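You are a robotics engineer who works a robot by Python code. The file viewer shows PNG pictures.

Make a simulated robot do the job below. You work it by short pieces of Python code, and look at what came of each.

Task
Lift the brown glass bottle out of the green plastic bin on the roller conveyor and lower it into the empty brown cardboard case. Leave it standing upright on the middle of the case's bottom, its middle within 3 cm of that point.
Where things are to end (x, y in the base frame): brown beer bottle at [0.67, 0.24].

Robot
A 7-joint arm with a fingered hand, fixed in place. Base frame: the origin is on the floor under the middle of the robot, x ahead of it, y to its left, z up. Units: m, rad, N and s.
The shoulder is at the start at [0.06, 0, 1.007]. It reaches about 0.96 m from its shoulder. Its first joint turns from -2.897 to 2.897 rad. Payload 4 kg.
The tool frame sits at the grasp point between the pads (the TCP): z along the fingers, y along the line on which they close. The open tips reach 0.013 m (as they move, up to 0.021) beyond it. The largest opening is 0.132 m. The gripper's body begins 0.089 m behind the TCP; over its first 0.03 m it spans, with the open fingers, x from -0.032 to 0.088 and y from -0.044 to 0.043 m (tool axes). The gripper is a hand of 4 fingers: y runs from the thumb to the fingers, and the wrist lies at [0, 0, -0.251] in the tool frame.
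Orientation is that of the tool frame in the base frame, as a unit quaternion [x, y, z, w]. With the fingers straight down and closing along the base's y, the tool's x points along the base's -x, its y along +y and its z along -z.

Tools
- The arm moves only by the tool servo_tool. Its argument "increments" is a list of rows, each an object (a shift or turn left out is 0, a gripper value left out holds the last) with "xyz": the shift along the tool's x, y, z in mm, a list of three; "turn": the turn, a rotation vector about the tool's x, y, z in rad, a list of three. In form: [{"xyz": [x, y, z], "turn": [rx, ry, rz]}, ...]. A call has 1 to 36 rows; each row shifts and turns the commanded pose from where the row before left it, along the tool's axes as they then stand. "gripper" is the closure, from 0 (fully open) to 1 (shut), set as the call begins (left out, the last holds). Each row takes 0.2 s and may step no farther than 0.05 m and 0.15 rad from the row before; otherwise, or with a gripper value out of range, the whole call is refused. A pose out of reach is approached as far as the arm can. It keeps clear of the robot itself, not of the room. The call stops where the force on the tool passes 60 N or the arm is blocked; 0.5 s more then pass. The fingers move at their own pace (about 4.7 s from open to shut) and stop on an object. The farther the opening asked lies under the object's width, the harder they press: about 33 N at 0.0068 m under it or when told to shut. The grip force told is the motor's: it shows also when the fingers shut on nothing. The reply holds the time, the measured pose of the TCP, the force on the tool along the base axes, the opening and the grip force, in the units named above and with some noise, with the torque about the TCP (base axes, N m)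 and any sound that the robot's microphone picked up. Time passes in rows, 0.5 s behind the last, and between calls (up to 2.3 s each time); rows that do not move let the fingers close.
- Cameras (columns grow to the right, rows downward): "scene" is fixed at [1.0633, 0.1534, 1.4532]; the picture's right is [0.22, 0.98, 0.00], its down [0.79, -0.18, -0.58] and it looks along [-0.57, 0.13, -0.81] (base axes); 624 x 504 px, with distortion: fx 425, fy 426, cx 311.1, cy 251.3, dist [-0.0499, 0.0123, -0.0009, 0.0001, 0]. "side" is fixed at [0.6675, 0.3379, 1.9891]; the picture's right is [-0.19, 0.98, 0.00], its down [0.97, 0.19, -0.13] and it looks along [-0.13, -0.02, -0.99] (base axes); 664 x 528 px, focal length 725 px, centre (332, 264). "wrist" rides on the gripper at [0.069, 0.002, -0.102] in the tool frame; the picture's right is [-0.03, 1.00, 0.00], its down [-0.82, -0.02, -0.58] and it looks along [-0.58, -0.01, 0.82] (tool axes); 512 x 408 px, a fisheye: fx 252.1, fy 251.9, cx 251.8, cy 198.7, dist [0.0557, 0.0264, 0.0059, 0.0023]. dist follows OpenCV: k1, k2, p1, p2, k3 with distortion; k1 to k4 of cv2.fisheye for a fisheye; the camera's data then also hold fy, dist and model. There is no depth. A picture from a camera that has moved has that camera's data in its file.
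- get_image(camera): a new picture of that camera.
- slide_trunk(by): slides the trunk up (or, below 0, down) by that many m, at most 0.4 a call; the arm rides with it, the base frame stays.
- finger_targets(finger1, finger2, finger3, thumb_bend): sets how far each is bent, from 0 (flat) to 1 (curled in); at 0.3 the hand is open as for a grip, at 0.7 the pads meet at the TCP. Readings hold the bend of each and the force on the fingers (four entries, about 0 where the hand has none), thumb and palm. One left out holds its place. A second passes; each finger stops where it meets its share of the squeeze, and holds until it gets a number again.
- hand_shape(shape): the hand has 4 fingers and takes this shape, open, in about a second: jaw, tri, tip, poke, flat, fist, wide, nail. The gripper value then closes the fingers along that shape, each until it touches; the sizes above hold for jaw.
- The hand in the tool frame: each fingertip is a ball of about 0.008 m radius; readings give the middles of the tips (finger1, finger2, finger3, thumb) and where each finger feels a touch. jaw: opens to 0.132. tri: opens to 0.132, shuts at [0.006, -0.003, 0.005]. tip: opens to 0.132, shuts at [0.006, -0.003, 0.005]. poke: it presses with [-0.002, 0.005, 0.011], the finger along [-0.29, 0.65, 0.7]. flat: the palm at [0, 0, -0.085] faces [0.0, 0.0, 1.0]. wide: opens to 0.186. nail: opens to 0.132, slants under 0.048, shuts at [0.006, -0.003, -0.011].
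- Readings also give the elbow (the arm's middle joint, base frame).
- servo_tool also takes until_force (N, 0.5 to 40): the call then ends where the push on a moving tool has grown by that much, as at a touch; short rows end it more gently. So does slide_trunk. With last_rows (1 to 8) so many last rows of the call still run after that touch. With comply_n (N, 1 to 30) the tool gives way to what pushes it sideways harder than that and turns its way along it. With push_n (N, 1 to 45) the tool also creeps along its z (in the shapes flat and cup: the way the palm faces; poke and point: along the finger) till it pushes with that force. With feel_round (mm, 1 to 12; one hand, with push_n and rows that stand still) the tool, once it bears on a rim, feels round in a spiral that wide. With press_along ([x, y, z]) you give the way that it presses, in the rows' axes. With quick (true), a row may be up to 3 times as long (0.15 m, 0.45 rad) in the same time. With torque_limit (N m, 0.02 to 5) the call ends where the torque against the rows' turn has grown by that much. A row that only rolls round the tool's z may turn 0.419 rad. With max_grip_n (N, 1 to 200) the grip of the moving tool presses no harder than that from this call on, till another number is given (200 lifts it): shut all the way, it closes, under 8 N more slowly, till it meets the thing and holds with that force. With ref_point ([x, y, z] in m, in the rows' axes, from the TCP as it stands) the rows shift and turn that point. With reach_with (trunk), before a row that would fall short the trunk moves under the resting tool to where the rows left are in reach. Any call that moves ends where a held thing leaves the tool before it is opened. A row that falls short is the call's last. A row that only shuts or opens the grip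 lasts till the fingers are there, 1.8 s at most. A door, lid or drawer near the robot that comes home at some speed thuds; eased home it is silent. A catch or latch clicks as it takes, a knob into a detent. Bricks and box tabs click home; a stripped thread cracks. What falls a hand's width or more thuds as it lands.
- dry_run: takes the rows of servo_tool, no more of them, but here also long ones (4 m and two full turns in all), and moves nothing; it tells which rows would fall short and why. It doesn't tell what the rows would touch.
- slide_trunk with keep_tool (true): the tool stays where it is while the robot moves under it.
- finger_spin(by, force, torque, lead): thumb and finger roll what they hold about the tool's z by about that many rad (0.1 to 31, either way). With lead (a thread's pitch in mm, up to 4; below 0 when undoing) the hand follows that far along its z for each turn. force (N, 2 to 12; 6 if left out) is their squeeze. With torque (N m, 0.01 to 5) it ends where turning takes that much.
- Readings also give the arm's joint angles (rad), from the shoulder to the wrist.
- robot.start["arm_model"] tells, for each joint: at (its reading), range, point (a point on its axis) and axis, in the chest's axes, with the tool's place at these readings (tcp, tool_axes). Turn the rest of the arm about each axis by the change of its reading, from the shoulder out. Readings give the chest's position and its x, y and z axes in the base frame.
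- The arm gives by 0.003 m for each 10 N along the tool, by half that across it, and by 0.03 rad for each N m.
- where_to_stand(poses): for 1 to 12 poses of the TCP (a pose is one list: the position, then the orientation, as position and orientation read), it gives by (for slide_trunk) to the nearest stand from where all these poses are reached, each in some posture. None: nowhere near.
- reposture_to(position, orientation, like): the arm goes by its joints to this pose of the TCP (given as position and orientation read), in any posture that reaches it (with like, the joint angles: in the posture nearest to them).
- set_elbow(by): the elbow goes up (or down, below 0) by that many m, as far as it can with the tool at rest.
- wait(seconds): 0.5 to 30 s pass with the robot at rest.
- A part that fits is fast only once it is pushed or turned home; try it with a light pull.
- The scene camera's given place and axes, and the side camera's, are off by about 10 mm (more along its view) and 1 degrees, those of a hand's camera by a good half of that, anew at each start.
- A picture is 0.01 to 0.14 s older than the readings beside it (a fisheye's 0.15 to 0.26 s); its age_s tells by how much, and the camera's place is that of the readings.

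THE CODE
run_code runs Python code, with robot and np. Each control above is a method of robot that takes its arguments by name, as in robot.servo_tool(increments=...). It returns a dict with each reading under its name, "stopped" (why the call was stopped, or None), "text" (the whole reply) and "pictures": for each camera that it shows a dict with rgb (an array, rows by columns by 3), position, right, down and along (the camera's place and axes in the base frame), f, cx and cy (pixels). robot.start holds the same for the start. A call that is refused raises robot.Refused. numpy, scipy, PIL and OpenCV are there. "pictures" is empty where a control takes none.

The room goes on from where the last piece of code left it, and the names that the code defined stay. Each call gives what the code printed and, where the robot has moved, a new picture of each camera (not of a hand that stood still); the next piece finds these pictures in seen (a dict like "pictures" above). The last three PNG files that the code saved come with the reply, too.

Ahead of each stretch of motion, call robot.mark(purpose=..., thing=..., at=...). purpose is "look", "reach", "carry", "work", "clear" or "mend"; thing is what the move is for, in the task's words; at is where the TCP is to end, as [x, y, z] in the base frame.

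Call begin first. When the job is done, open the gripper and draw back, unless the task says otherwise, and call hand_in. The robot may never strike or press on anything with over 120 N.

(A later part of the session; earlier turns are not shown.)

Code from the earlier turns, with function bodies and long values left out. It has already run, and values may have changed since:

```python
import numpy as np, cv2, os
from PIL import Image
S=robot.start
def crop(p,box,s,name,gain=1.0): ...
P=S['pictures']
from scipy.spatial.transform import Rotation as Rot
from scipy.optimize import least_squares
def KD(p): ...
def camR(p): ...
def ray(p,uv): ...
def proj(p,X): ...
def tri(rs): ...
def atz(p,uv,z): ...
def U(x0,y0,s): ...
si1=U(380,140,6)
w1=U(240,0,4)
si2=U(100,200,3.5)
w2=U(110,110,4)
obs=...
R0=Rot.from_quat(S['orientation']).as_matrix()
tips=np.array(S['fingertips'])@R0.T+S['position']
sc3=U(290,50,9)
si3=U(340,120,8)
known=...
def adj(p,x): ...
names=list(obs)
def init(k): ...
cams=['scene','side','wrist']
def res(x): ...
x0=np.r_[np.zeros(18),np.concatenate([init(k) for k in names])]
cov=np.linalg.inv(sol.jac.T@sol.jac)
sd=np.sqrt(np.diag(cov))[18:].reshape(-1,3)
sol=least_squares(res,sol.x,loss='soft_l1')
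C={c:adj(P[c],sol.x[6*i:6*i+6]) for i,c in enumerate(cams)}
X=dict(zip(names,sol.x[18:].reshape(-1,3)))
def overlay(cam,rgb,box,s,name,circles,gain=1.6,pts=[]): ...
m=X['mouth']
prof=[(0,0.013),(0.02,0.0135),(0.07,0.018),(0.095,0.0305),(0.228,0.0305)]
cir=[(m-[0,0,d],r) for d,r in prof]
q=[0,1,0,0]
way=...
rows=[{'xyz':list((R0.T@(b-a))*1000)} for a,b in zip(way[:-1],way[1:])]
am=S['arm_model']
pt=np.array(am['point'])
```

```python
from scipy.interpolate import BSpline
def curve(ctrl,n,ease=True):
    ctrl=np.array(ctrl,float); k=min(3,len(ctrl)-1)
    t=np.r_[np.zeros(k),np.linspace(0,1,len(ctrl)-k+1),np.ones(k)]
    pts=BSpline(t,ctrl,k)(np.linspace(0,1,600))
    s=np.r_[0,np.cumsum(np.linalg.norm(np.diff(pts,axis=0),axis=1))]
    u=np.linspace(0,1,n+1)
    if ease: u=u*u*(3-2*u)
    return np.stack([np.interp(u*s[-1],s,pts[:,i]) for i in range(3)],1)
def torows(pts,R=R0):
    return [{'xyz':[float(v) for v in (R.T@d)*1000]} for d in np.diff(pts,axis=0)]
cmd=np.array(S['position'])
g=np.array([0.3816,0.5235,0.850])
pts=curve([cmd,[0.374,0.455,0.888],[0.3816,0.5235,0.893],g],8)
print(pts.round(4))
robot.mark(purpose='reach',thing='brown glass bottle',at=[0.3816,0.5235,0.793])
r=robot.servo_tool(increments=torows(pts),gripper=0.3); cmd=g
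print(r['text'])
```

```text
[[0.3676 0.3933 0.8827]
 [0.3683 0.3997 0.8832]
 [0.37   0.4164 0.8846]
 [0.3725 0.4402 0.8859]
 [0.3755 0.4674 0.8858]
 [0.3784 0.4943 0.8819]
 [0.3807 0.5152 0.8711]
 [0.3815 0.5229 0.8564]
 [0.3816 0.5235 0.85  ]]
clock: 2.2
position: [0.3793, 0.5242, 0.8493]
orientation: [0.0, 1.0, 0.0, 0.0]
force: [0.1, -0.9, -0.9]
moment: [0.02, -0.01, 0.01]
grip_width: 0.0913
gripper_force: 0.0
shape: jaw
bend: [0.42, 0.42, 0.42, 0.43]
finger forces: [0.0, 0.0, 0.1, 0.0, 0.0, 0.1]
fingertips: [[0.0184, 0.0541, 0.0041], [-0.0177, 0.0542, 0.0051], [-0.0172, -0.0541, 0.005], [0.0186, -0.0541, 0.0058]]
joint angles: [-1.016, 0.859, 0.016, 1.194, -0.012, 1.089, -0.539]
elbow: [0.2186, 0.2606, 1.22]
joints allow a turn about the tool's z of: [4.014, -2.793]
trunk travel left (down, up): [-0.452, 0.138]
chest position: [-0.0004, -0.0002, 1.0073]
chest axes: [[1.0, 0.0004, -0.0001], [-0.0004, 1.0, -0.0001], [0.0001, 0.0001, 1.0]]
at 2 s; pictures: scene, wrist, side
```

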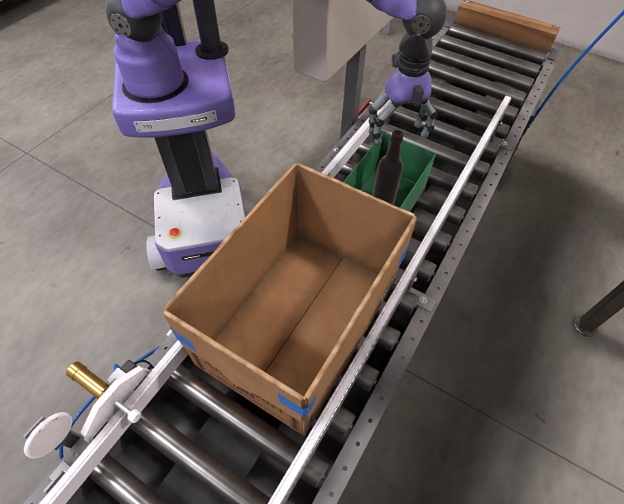

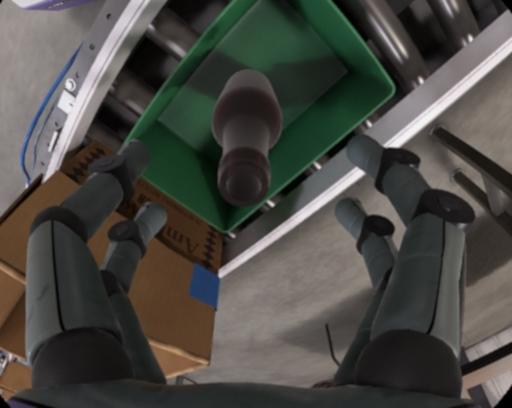

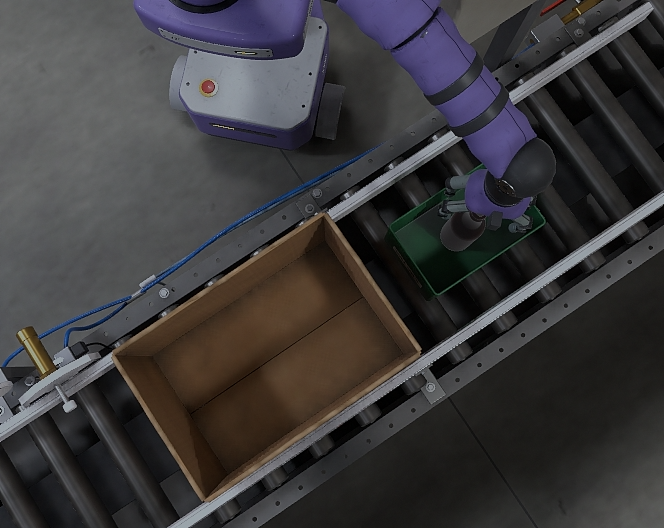

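```python
W1=seen['wrist']; SC1=seen['scene']; SI1=seen['side']
print({k:v for k,v in W1.items() if k!='rgb'})
Wc=adj(W1,sol.x[12:18])
tcp=np.array(W1['position'])-(np.array(P['wrist']['position'])-np.array([0.3669,0.3935,0.8835]))
print(tcp)
tp=np.array(r['fingertips'])@R0.T+tcp
overlay(Wc,W1['rgb'],(110,50,390,240),5,'a.png',cir,1.6,tp)
overlay(C['scene'],SC1['rgb'],(355,60,455,215),7,'b.png',cir,1.6,tp)
crop(W1,(200,130,290,220),10,'c.png',2.5)
```

```text
{'position': array([0.31  , 0.526 , 0.9519]), 'right': array([ 2.470e-02,  9.997e-01, -3.000e-04]), 'down': array([ 0.816 , -0.02  ,  0.5778]), 'along': array([ 0.5776, -0.0145, -0.8162]), 'f': 252.1, 'cx': 251.8, 'cy': 198.7, 'fy': 251.9, 'dist': array([0.0557, 0.0264, 0.0059, 0.0023]), 'model': 'fisheye', 'age_s': 0.247}
[0.3797 0.5237 0.8513]
at 2 s; pictures: a.png, b.png, c.png
```

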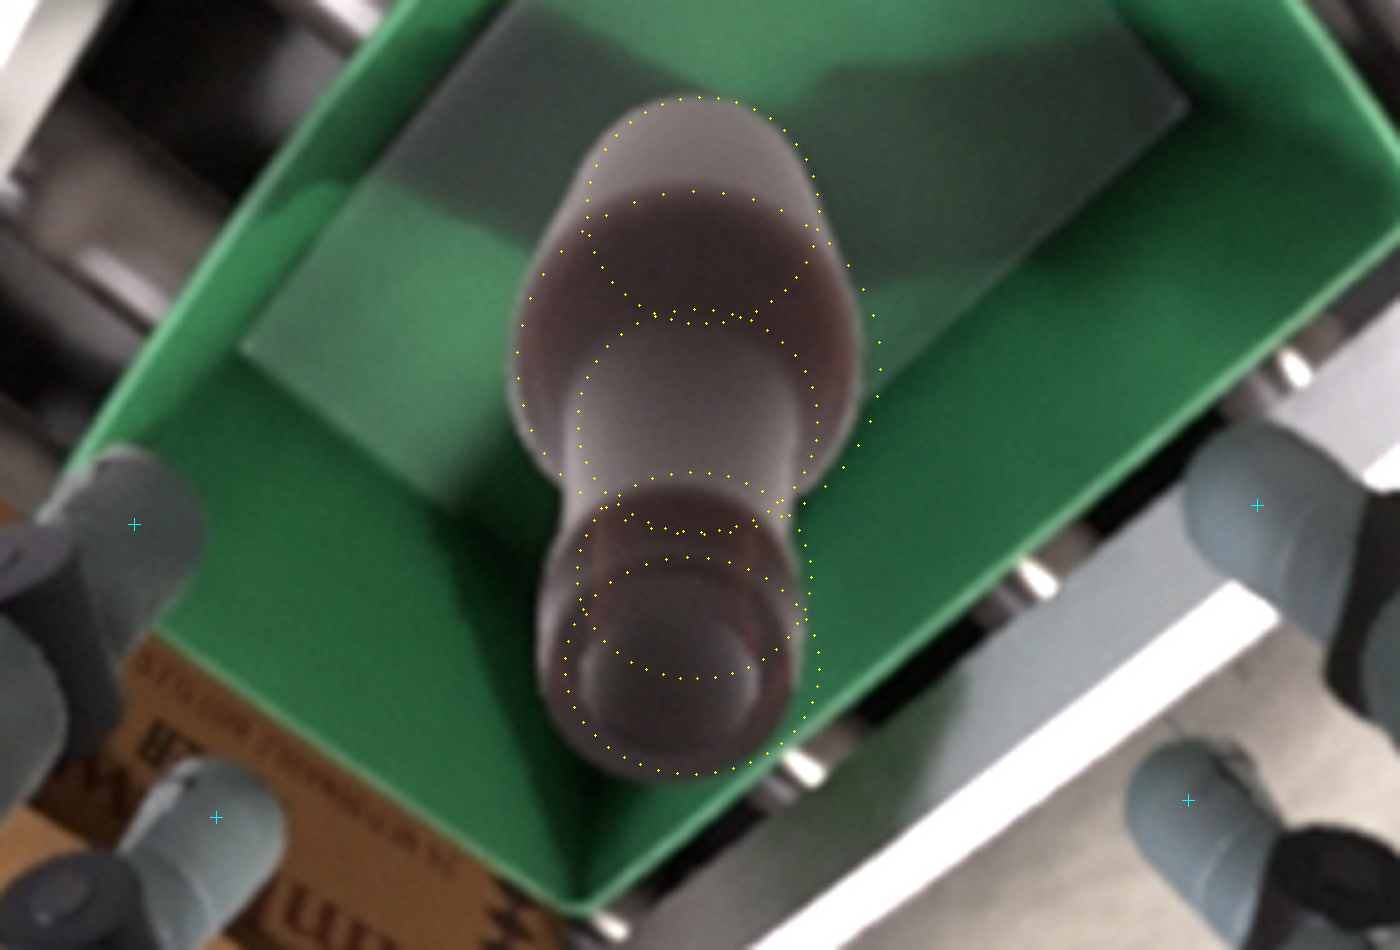

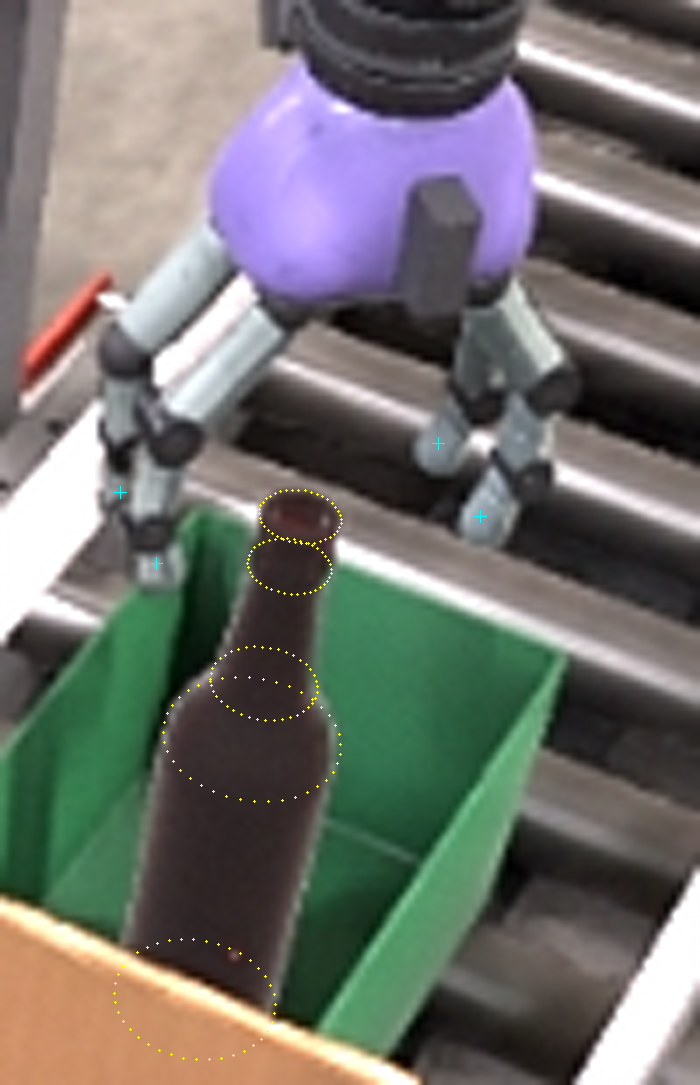

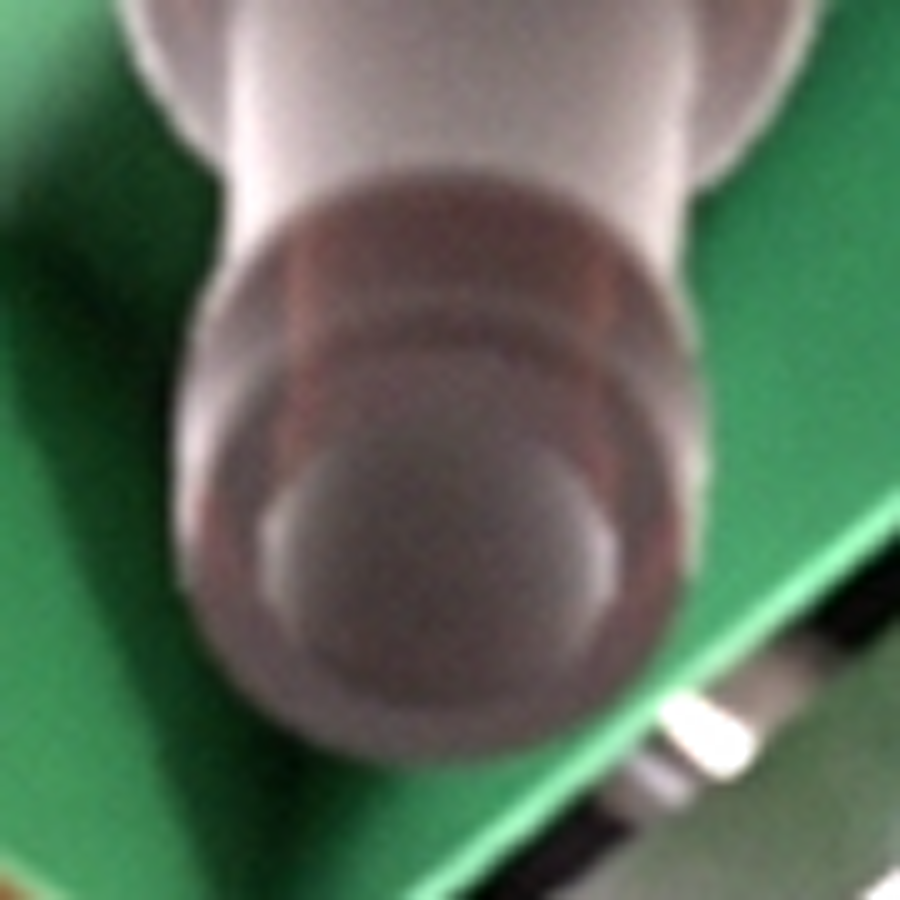

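```python
mm=atz(Wc,(243.5,183.7),0.843); print(mm, mm-tcp)
d=np.r_[(mm-tcp)[:2],0.790-0.8505]
print(d)
assert np.linalg.norm(d[:2])<0.007
pts=curve([cmd,cmd+[d[0],d[1],d[2]*0.4],cmd+d],6)
robot.mark(purpose='reach',thing='brown glass bottle',at=[float(mm[0]),float(mm[1]),0.790])
r=robot.servo_tool(increments=torows(pts),gripper=0.6); cmd=cmd+d
print(r['text'])
```

```text
[0.38143684 0.52123734 0.843     ] [ 0.00173684 -0.00246266 -0.0083    ]
[ 0.00173684 -0.00246266 -0.0605    ]
clock: 4.0
position: [0.3847, 0.5185, 0.7906]
orientation: [0.004, 1.0, 0.0, 0.0]
force: [0.3, 0.2, 0.4]
moment: [0.02, -0.02, -0.02]
grip_width: 0.0525
gripper_force: 0.1
shape: jaw
bend: [0.54, 0.54, 0.54, 0.54]
finger forces: [0.0, 0.0, 0.0, 0.1, 0.1, 0.0]
fingertips: [[0.0184, 0.0334, 0.0043], [-0.0182, 0.0344, 0.0052], [-0.0182, -0.0336, 0.0055], [0.0178, -0.034, 0.0046]]
joint angles: [-1.005, 0.932, 0.019, 1.239, -0.019, 0.97, -0.541]
elbow: [0.2339, 0.2686, 1.1953]
joints allow a turn about the tool's z of: [4.014, -2.967]
trunk travel left (down, up): [-0.452, 0.138]
chest position: [-0.0008, -0.0002, 1.0073]
chest axes: [[1.0, -0.0047, 0.0001], [0.0047, 1.0, -0.0001], [-0.0001, 0.0001, 1.0]]
at 4 s; pictures: scene, wrist, side
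```

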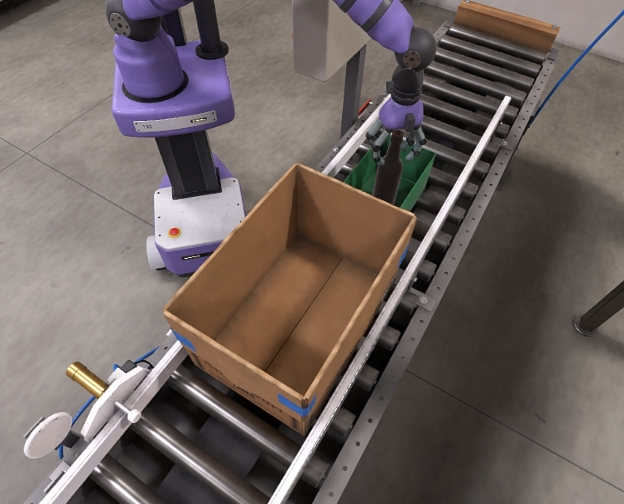

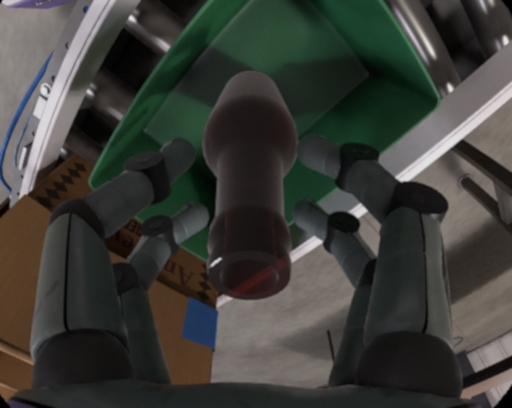

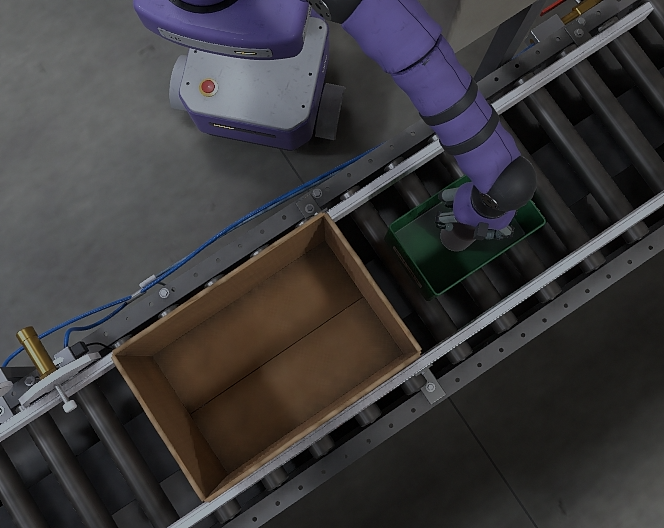

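```python
W2=seen['wrist']; print({k:v for k,v in W2.items() if k!='rgb'})
off=(np.array(P['wrist']['position'])-np.array([0.3669,0.3935,0.8835]))
Wc2=adj(W2,sol.x[12:18]); tcp=np.array(W2['position'])-off; print(tcp)
tp=np.array(r['fingertips'])@R0.T+tcp
cir=[(mm-[0,0,d_],r_) for d_,r_ in [(0,0.013),(0.017,0.0143),(0.058,0.0165),(0.095,0.030),(0.228,0.030)]]
overlay(Wc2,W2['rgb'],(140,55,370,310),4.5,'a.png',cir,2.0,tp)
overlay(C['scene'],seen['scene']['rgb'],(355,90,455,215),8,'b.png',cir,1.6,tp)
```

```text
{'position': array([0.3165, 0.5214, 0.8933]), 'right': array([ 3.250e-02,  9.995e-01, -2.000e-04]), 'down': array([ 0.8164, -0.0264,  0.577 ]), 'along': array([ 0.5766, -0.019 , -0.8168]), 'f': 252.1, 'cx': 251.8, 'cy': 198.7, 'fy': 251.9, 'dist': array([0.0557, 0.0264, 0.0059, 0.0023]), 'model': 'fisheye', 'age_s': 0.243}
[0.3862 0.5191 0.7927]
at 4 s; pictures: a.png, b.png
```

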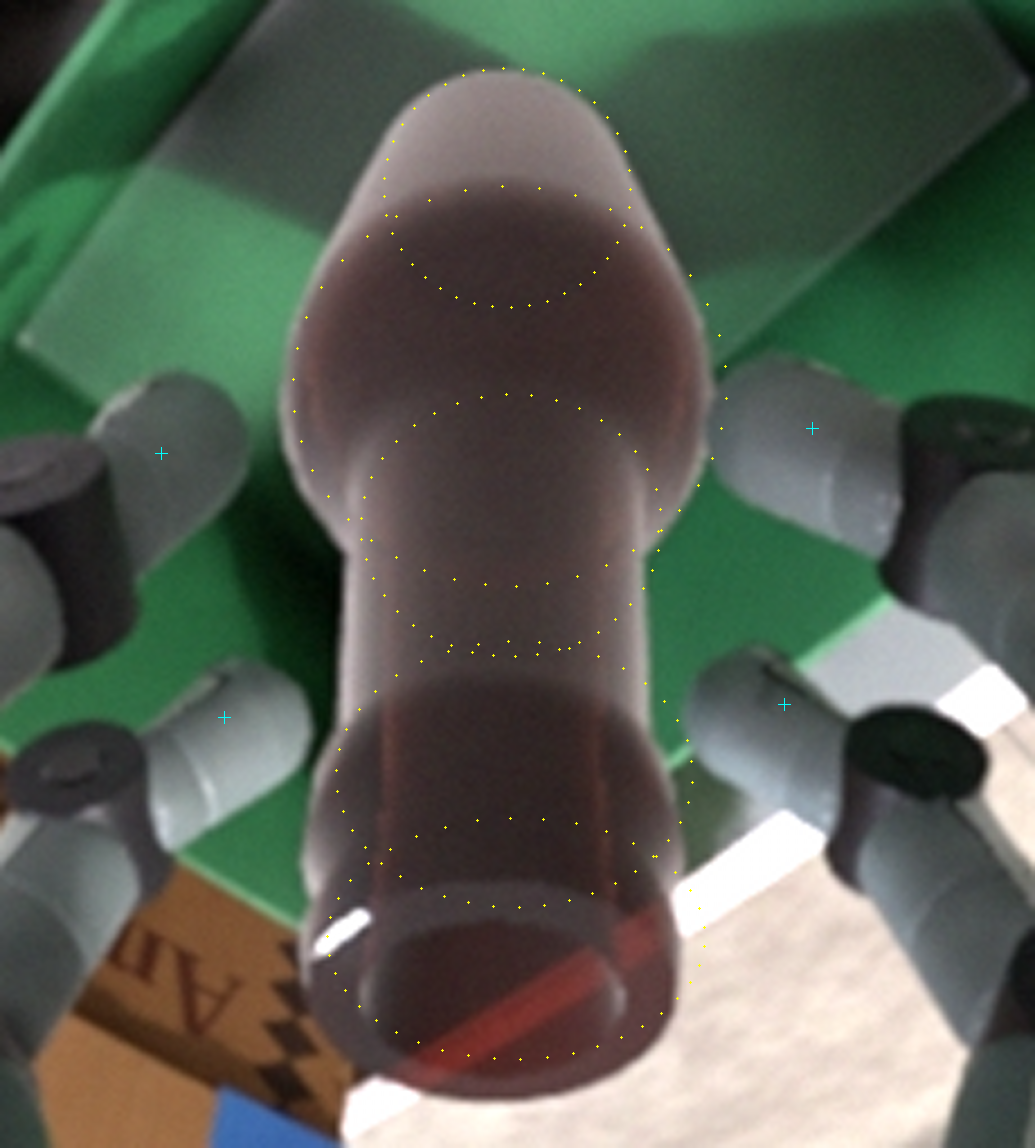

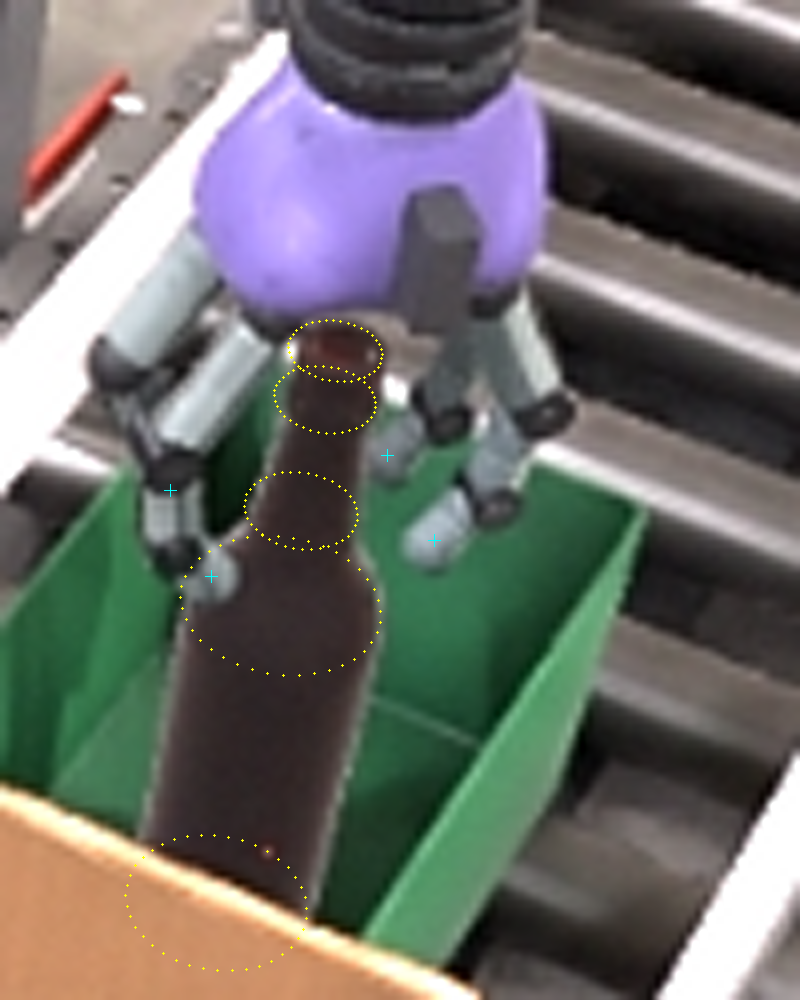

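```python
g1=robot.get_image(camera='wrist'); print(g1['text'])
W3=g1['pictures']['wrist']; print({k:v for k,v in W3.items() if k in('position','right','along')}, np.array(W3['position'])-off)
Wc3=adj(W3,sol.x[12:18]); tcp=np.array(W3['position'])-off
overlay(Wc3,W3['rgb'],(140,55,370,310),4.5,'a.png',cir,2.0,np.array(r['fingertips'])@R0.T+tcp)
```

```text
taken
{'position': array([0.3165, 0.5214, 0.8933]), 'right': array([ 3.250e-02,  9.995e-01, -2.000e-04]), 'along': array([ 0.5766, -0.019 , -0.8168])} [0.3862 0.5191 0.7927]
at 4 s; pictures: a.png
```

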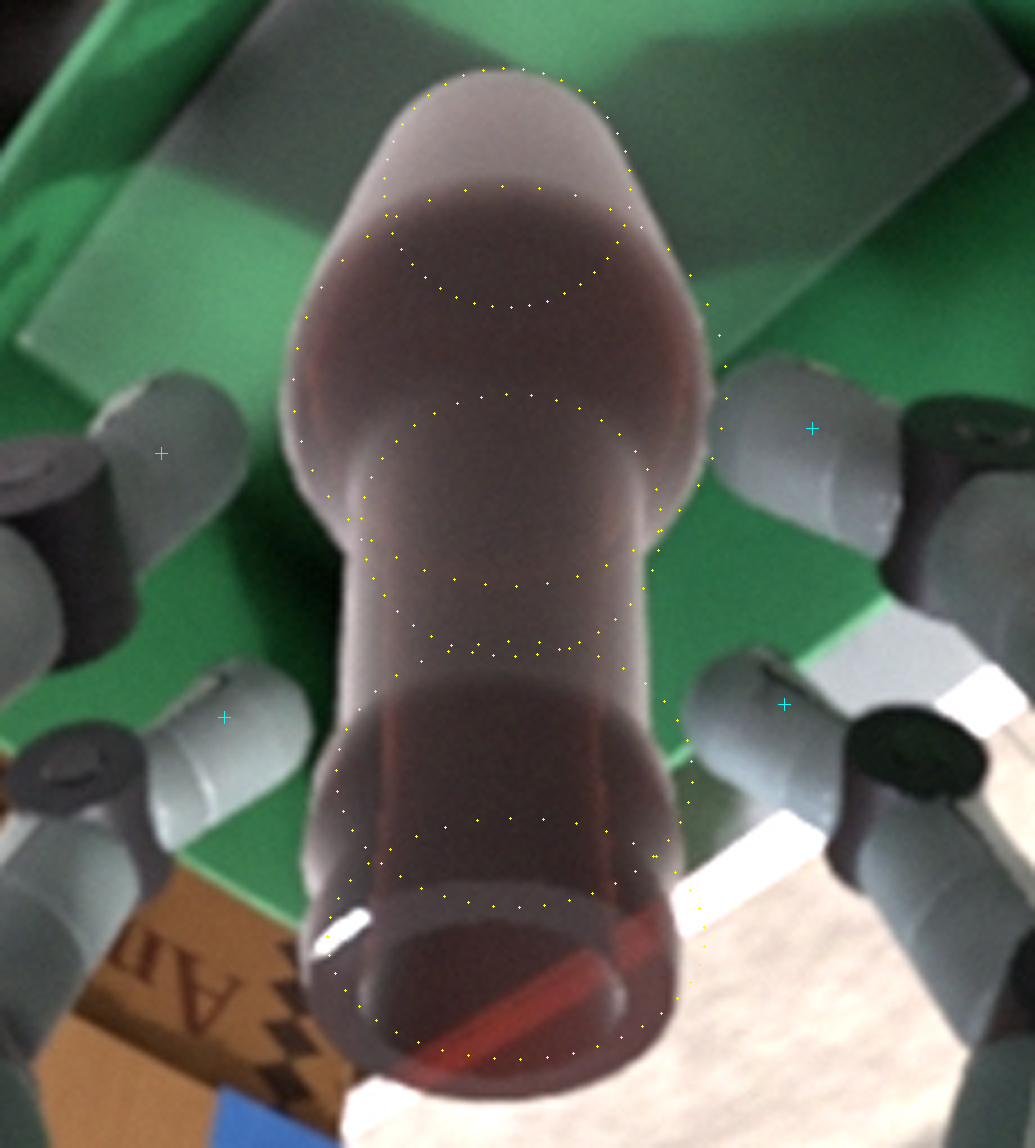

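```python
robot.mark(purpose='reach',thing='brown glass bottle',at=[0.3815,0.520,0.790])
r=robot.servo_tool(increments=[{'xyz':[1.5,0.3,0]},{'xyz':[1.5,0.3,0]}]+[{'xyz':[0,0,0]}]*6,gripper=1.0,max_grip_n=22)
cmd=cmd+[-0.003,0.0006,0]
print(r['text'])
```

```text
clock: 6.2
position: [0.3811, 0.5223, 0.7899]
orientation: [0.0, 1.0, -0.001, 0.0]
force: [-0.7, -0.7, 1.5]
mean force: [0.06, 0.05, 0.0]
moment: [0.02, -0.01, 0.04]
grip_width: 0.0112
gripper_force: 14.5
shape: jaw
bend: [0.65, 0.65, 0.68, 0.67]
finger forces: [0.5, 0.4, 0.8, 0.0, 0.0, 0.1]
fingertips: [[0.0182, 0.016, 0.005], [-0.0177, 0.016, 0.0052], [-0.0179, -0.0115, 0.0048], [0.0188, -0.0124, 0.0055]]
touch: [[0.0134, 0.0112, 0.0067], [-0.0132, 0.0114, 0.0053], [-0.0128, -0.0068, 0.0063], -]
joint angles: [-1.009, 0.932, 0.021, 1.243, -0.021, 0.967, -0.539]
elbow: [0.2301, 0.2695, 1.1956]
joints allow a turn about the tool's z of: [4.014, -2.967]
trunk travel left (down, up): [-0.452, 0.138]
chest position: [-0.0003, -0.0002, 1.0073]
chest axes: [[1.0, -0.0005, -0.0001], [0.0005, 1.0, -0.0001], [0.0001, 0.0001, 1.0]]
at 6 s; pictures: scene, wrist, side
```

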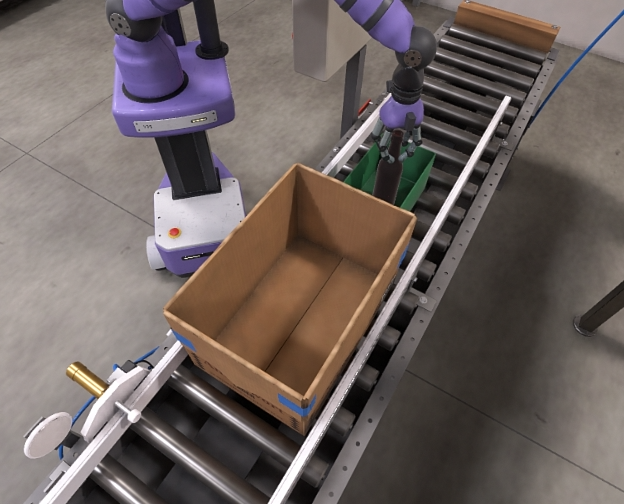

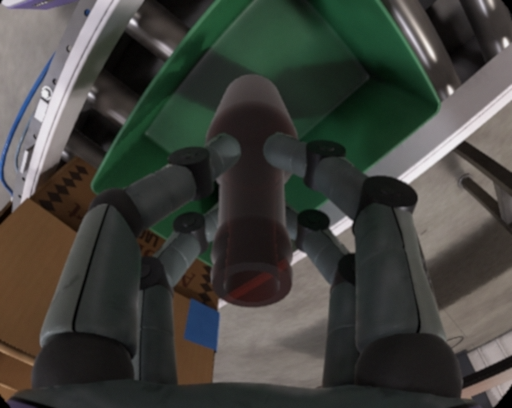

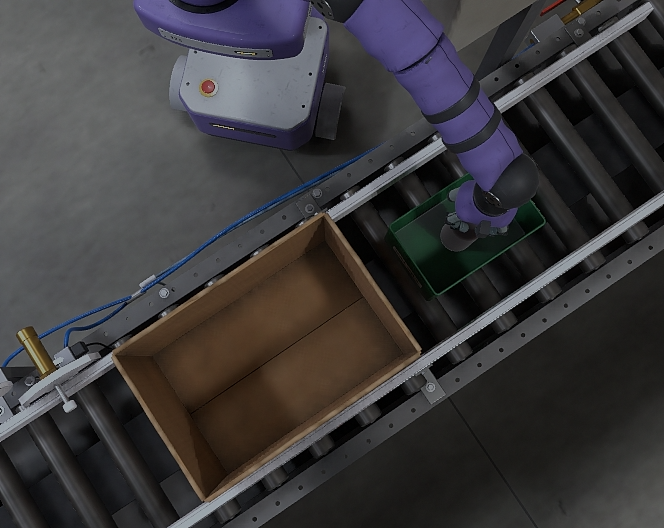

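```python
r=robot.wait(seconds=0.6); print(r['text'])
```

```text
clock: 6.8
position: [0.3808, 0.5216, 0.7888]
orientation: [-0.001, 1.0, 0.0, 0.001]
force: [1.1, 0.1, 1.2]
mean force: [0.12, 0.33, -0.11]
moment: [0.06, -0.07, 0.01]
grip_width: 0.0074
gripper_force: 15.3
shape: jaw
bend: [0.68, 0.71, 0.71, 0.69]
finger forces: [16.1, 16.6, 18.0, 0.0, 19.8, 0.0]
fingertips: [[0.0176, 0.0125, 0.004], [-0.0181, 0.0074, 0.0032], [-0.0188, -0.0066, 0.0033], [0.0208, -0.0064, 0.0036]]
touch: [[0.014, 0.0101, 0.0087], [-0.014, 0.0047, 0.0077], [-0.0135, -0.0059, 0.0084], [0.0153, -0.0034, 0.0033]]
joint angles: [-1.009, 0.93, 0.021, 1.246, -0.021, 0.963, -0.539]
elbow: [0.2296, 0.2705, 1.2]
trunk travel left (down, up): [-0.452, 0.138]
chest position: [-0.0003, -0.0, 1.0073]
chest axes: [[1.0, -0.0001, -0.0002], [0.0001, 1.0, -0.0003], [0.0002, 0.0003, 1.0]]
at 7 s; pictures: scene, wrist, side
```

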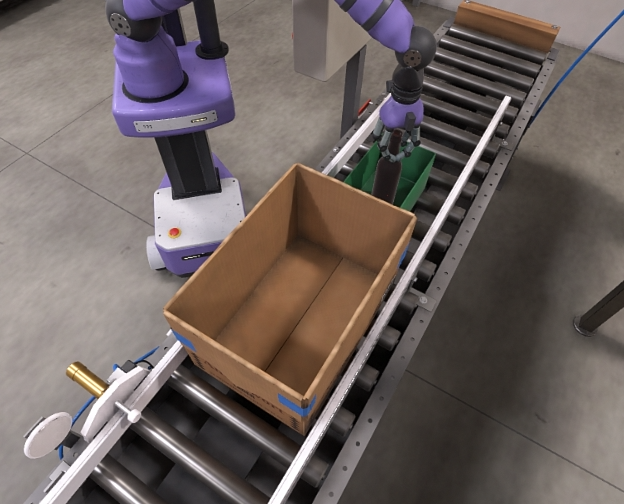

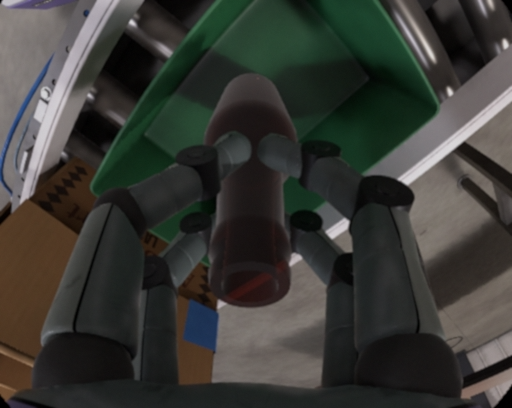

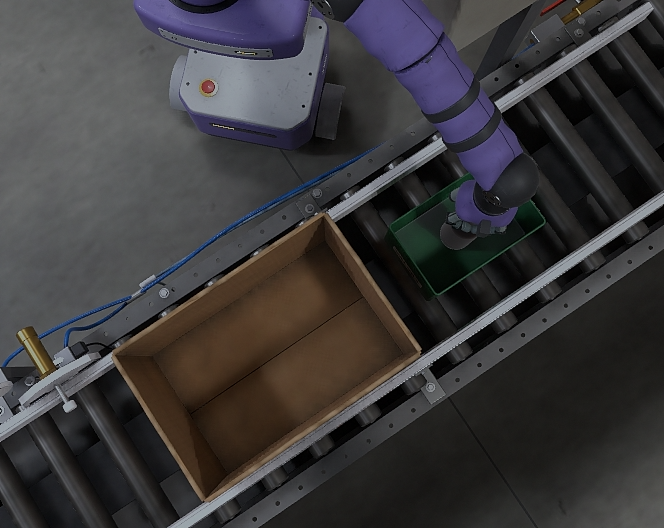

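```python
Wg=seen['wrist']
robot.mark(purpose='carry',thing='brown glass bottle',at=[0.381,0.522,0.89])
r=robot.slide_trunk(by=0.10); print(r['text'])
```

```text
clock: 8.6
position: [0.3809, 0.5212, 0.8884]
orientation: [0.0, 1.0, -0.001, 0.0]
force: [-0.7, 1.0, -1.8]
moment: [0.04, -0.06, -0.02]
grip_width: 0.0066
gripper_force: 22.2
shape: jaw
bend: [0.68, 0.72, 0.71, 0.7]
finger forces: [22.2, 24.2, 26.2, 0.0, 27.0, 0.1]
fingertips: [[0.0176, 0.0125, 0.004], [-0.0186, 0.0062, 0.0018], [-0.0181, -0.0061, 0.0033], [0.0215, -0.004, 0.0017]]
touch: [[0.0137, 0.01, 0.009], [-0.014, 0.003, 0.0065], [-0.0141, -0.0032, 0.0081], [0.0166, -0.0029, 0.0034]]
joint angles: [-1.021, 0.93, -0.003, 1.244, 0.003, 0.967, -0.555]
elbow: [0.2264, 0.2714, 1.2982]
trunk travel left (down, up): [-0.552, 0.038]
chest position: [0.0007, 0.0007, 1.1062]
chest axes: [[1.0, -0.0001, -0.0002], [0.0001, 1.0, -0.0002], [0.0002, 0.0002, 1.0]]
at 9 s; pictures: scene, wrist, side
```

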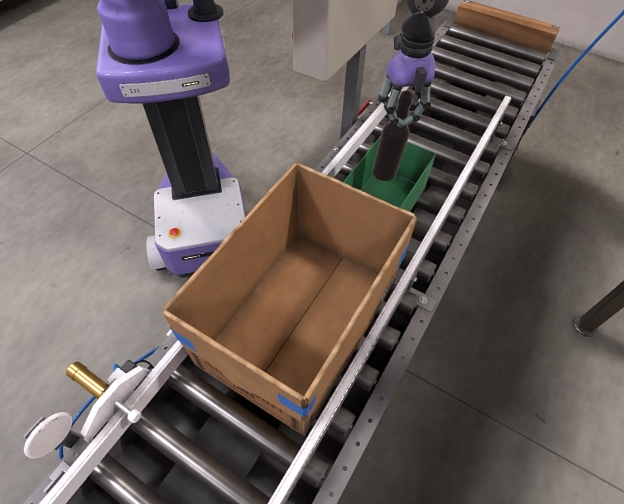

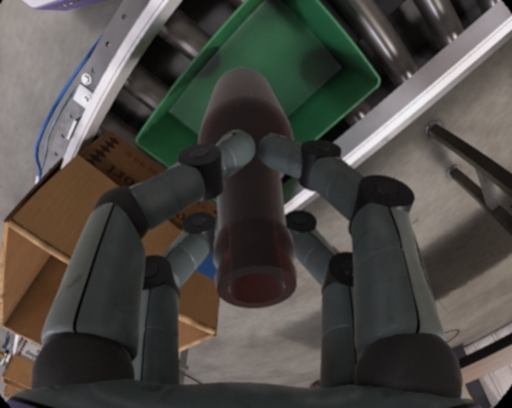

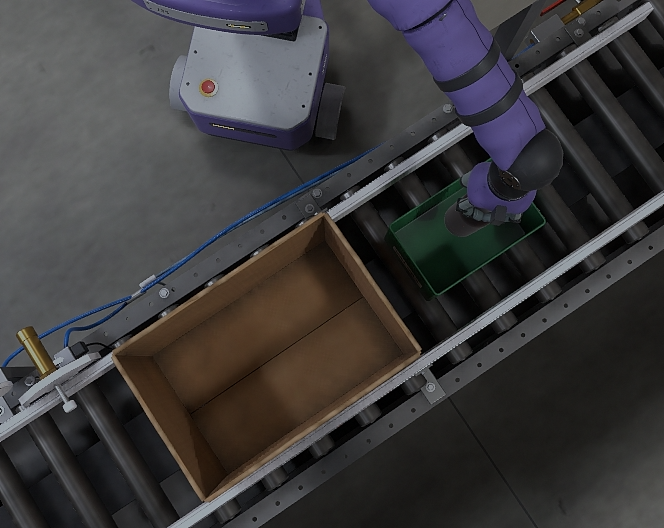

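```python
PROF=[(0,0.013),(0.015,0.0143),(0.058,0.0163),(0.095,0.030),(0.16,0.030),(0.226,0.030)]
def bpts(top,ax,n=48):
    ax=np.array(ax,float); ax/=np.linalg.norm(ax); e1=np.cross([0,1,0],ax); e1/=np.linalg.norm(e1); e2=np.cross(ax,e1)
    t=np.linspace(0,2*np.pi,n,endpoint=False)
    return [top-d_*ax+r_*(np.outer(np.cos(t),e1)+np.outer(np.sin(t),e2)) for d_,r_ in PROF]
def ov2(cam,rgb,box,s,name,top,ax,gain=1.8):
    x0,y0,x1,y1=box
    im=np.clip(np.asarray(rgb)[y0:y1,x0:x1].astype(np.float32)*gain,0,255)
    im=np.clip(cv2.resize(im,None,fx=s,fy=s,interpolation=cv2.INTER_CUBIC),0,255).astype(np.uint8).copy()
    for ring in bpts(np.array(top),ax):
        for u,v in proj(cam,ring): cv2.circle(im,(int(round((u-x0+.5)*s-.5)),int(round((v-y0+.5)*s-.5))),1,(255,255,0),-1)
    Image.fromarray(im).save(name)
L=dict(seen); tcp=np.array(L['wrist']['position'])-off; print(tcp)
top=tcp+[0,0,0.054]
ov2(adj(L['wrist'],sol.x[12:18]),L['wrist']['rgb'],(140,55,370,320),4,'a.png',top,[0,0,1])
ov2(C['scene'],L['scene']['rgb'],(355,70,455,195),8,'b.png',top,[0,0,1])
ov2(C['side'],L['side']['rgb'],(425,170,525,255),9,'c.png',top,[0,0,1],2.4)
```

```text
[0.3819 0.5195 0.8906]
at 9 s; pictures: a.png, b.png, c.png
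```

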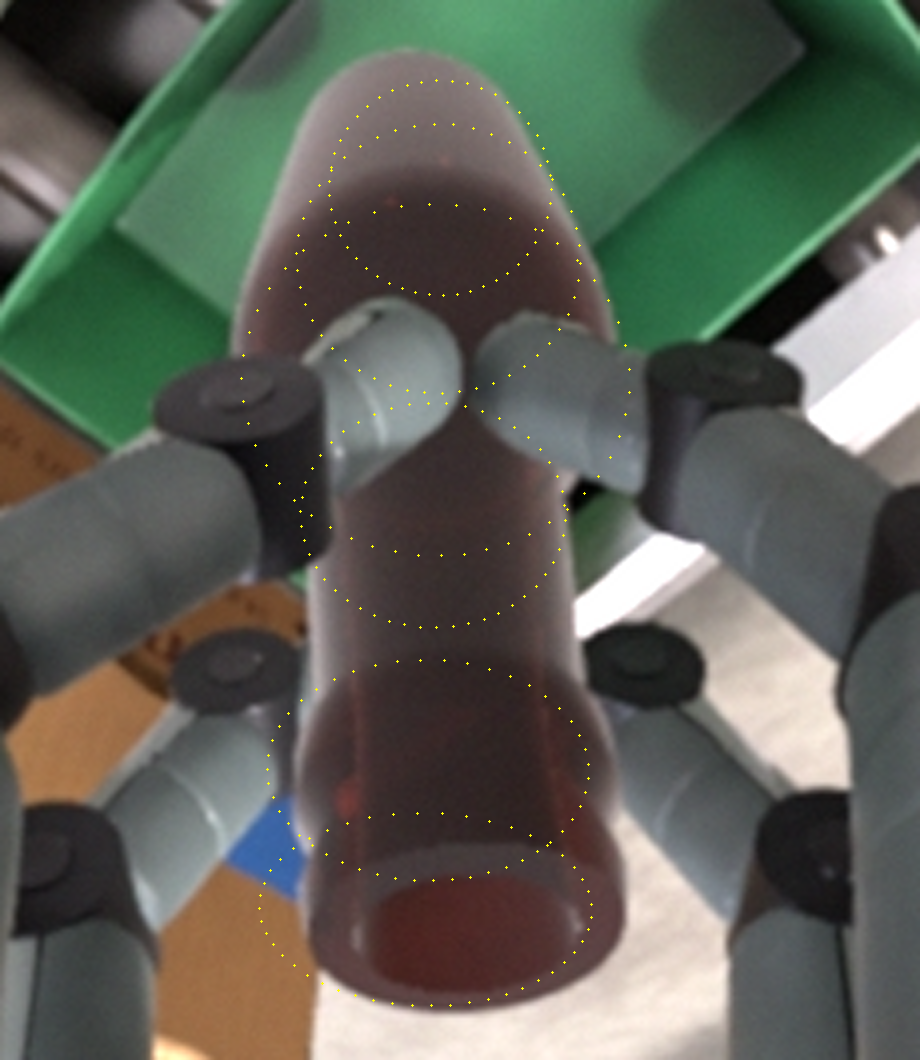

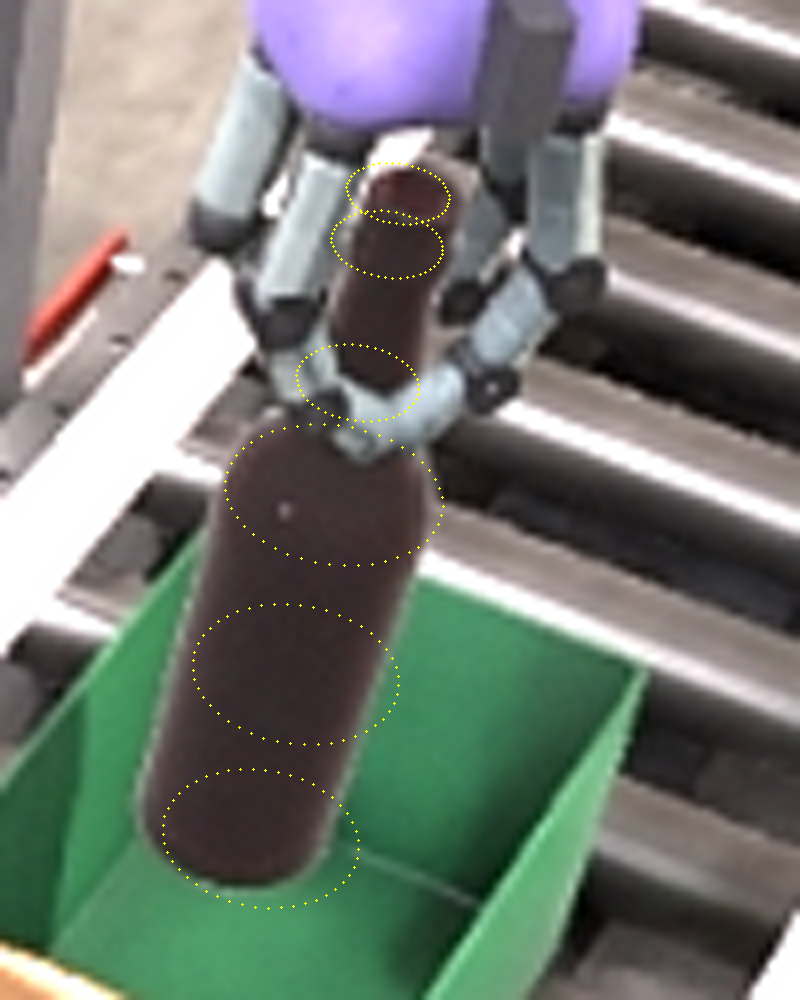

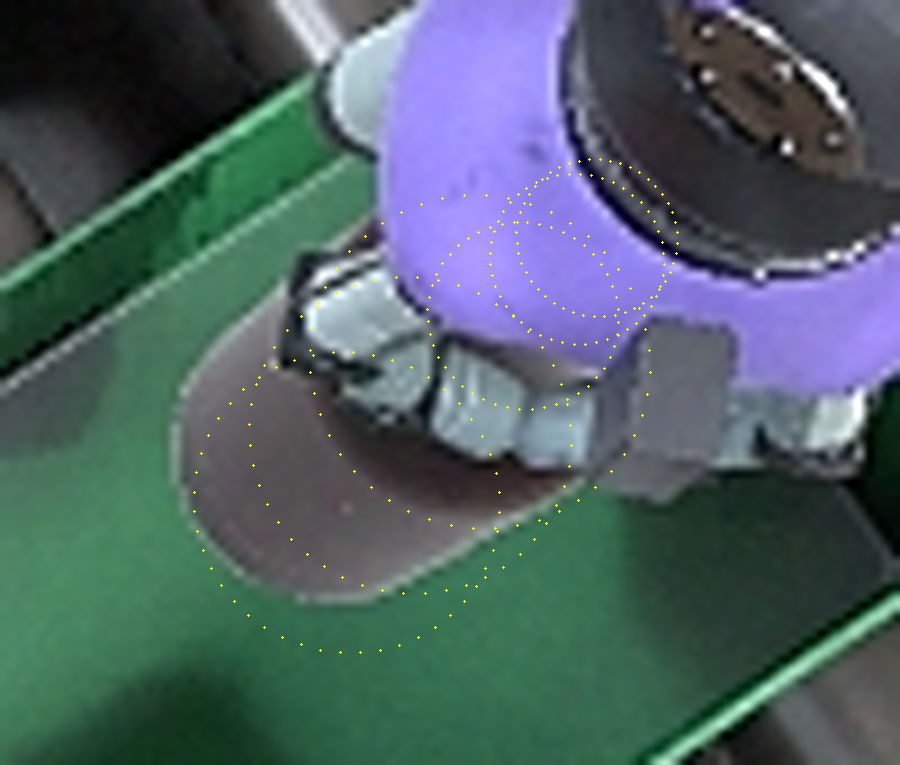

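```python
def rows_pose(pts,Ra,Rb,fr=None):
    n=len(pts)-1; rv=Rot.from_matrix(Rb@Ra.T).as_rotvec()
    if fr is None:
        u=np.linspace(0,1,n+1); fr=u*u*(3-2*u)
    Rs=[Rot.from_rotvec(rv*f).as_matrix()@Ra for f in fr]
    return [{'xyz':[float(v) for v in Rs[i].T@(pts[i+1]-pts[i])*1000],'turn':[float(v) for v in Rot.from_matrix(Rs[i].T@Rs[i+1]).as_rotvec()]} for i in range(n)]
p0=np.array([0.381,0.5212,0.889]); G=np.array([0.669,0.2385])
u2=(G-p0[:2]); Ltot=np.linalg.norm(u2); u2/=Ltot
sz=[(0,0.889),(0,0.96),(0.015,1.065),(0.20,1.085),(Ltot-0.015,1.065),(Ltot,0.95),(Ltot,0.835)]
ctrl=[np.r_[p0[:2]+u2*s,z] for s,z in sz]
pts=curve(ctrl,26)
R1=Rot.from_rotvec([0.044,-0.044,0]).as_matrix()@R0
rows=rows_pose(pts,R0,R1)
wall=(X['cA']+X['cB'])[:2]/2
for p in pts: print(p.round(3),'to wall %.3f'%((p[:2]-wall)@u2),'base over rim %.3f'%(p[2]-0.175-0.85))
print(max(np.linalg.norm(x['xyz']) for x in rows))
print(robot.dry_run(increments=rows)['text'])
```

```text
[0.381 0.521 0.889] to wall -0.207 base over rim -0.136
[0.381 0.521 0.892] to wall -0.207 base over rim -0.133
[0.381 0.521 0.901] to wall -0.207 base over rim -0.124
[0.381 0.521 0.915] to wall -0.207 base over rim -0.110
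[0.382 0.52  0.934] to wall -0.206 base over rim -0.091
[0.384 0.519 0.958] to wall -0.203 base over rim -0.067
[0.387 0.515 0.985] to wall -0.198 base over rim -0.040
[0.395 0.507 1.013] to wall -0.187 base over rim -0.012
[0.409 0.493 1.04 ] to wall -0.167 base over rim 0.015
[0.431 0.472 1.059] to wall -0.137 base over rim 0.034
[0.457 0.446 1.07 ] to wall -0.100 base over rim 0.045
[0.485 0.419 1.076] to wall -0.061 base over rim 0.051
[0.514 0.391 1.078] to wall -0.021 base over rim 0.053
[0.543 0.362 1.078] to wall 0.020 base over rim 0.053
[0.572 0.333 1.075] to wall 0.061 base over rim 0.050
[0.601 0.306 1.067] to wall 0.101 base over rim 0.042
[0.627 0.28  1.052] to wall 0.137 base over rim 0.027
[0.647 0.26  1.027] to wall 0.166 base over rim 0.002
[0.658 0.249 0.994] to wall 0.182 base over rim -0.031
[0.664 0.243 0.962] to wall 0.190 base over rim -0.063
[0.667 0.241 0.931] to wall 0.193 base over rim -0.094
[0.668 0.239 0.904] to wall 0.195 base over rim -0.121
[0.669 0.239 0.88 ] to wall 0.196 base over rim -0.145
[0.669 0.239 0.861] to wall 0.196 base over rim -0.164
[0.669 0.239 0.847] to wall 0.197 base over rim -0.178
[0.669 0.239 0.838] to wall 0.197 base over rim -0.187
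[0.669 0.238 0.835] to wall 0.197 base over rim -0.190
40.99857747668015
every row is in reach
fingertips at the last pose, as now bent (base frame): [[0.651, 0.252, 0.832], [0.686, 0.245, 0.835], [0.686, 0.233, 0.833], [0.647, 0.235, 0.833]]
at 9 s; pictures: scene, wrist, side
```

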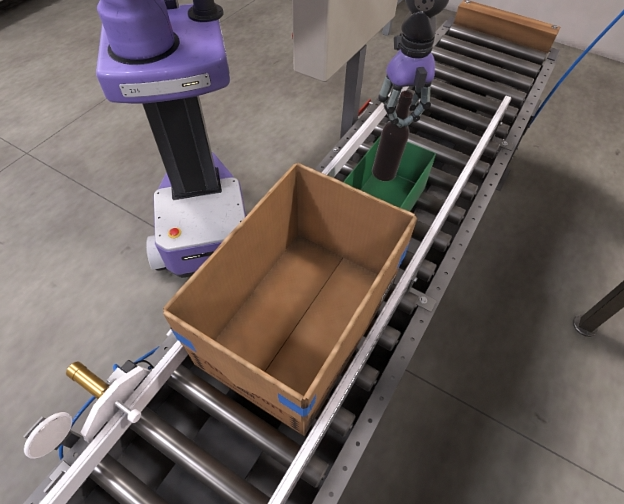

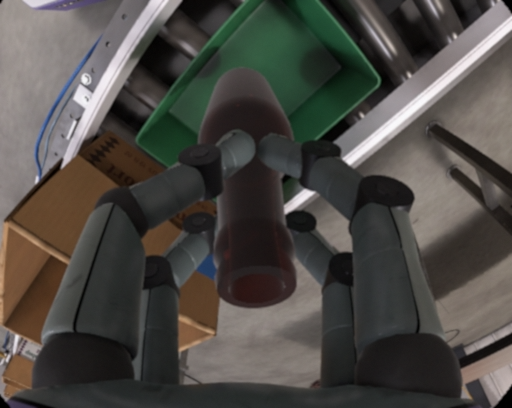

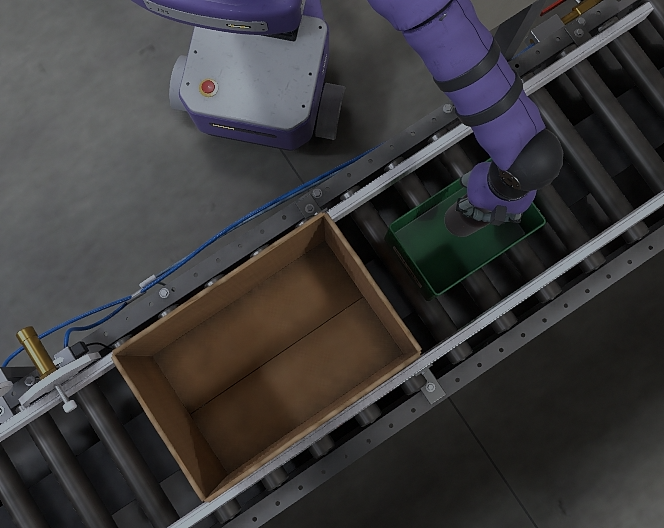

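```python
ctrl[-1][2]=0.822
pts=curve(ctrl,27); rows=rows_pose(pts,R0,R1)
robot.mark(purpose='carry',thing='brown glass bottle',at=[0.669,0.2385,0.791])
r=robot.servo_tool(increments=rows); print(r['text'])
```

```text
clock: 14.4
position: [0.6699, 0.2386, 0.8217]
orientation: [-0.002, 1.0, 0.02, 0.022]
force: [0.3, 0.0, -2.2]
moment: [0.02, 0.01, -0.02]
grip_width: 0.0068
gripper_force: 22.0
shape: jaw
bend: [0.68, 0.72, 0.71, 0.7]
finger forces: [21.4, 24.2, 27.3, 0.0, 27.4, 0.1]
fingertips: [[0.0176, 0.0125, 0.004], [-0.0183, 0.0043, 0.0019], [-0.0181, -0.0061, 0.0033], [0.0215, -0.004, 0.0017]]
touch: [[0.0151, 0.0098, 0.0094], [-0.0153, 0.0016, 0.0058], [-0.0153, -0.0036, 0.0082], [0.0169, -0.0038, 0.0037]]
joint angles: [-0.37, 1.122, -0.01, 1.068, 0.038, 0.895, -1.23]
elbow: [0.3861, 0.1264, 1.2331]
joints allow a turn about the tool's z of: [4.712, -2.094]
trunk travel left (down, up): [-0.552, 0.038]
chest position: [0.0008, 0.0007, 1.1062]
chest axes: [[1.0, -0.0001, -0.0003], [0.0001, 1.0, -0.0002], [0.0003, 0.0002, 1.0]]
at 14 s; pictures: scene, wrist, side
```

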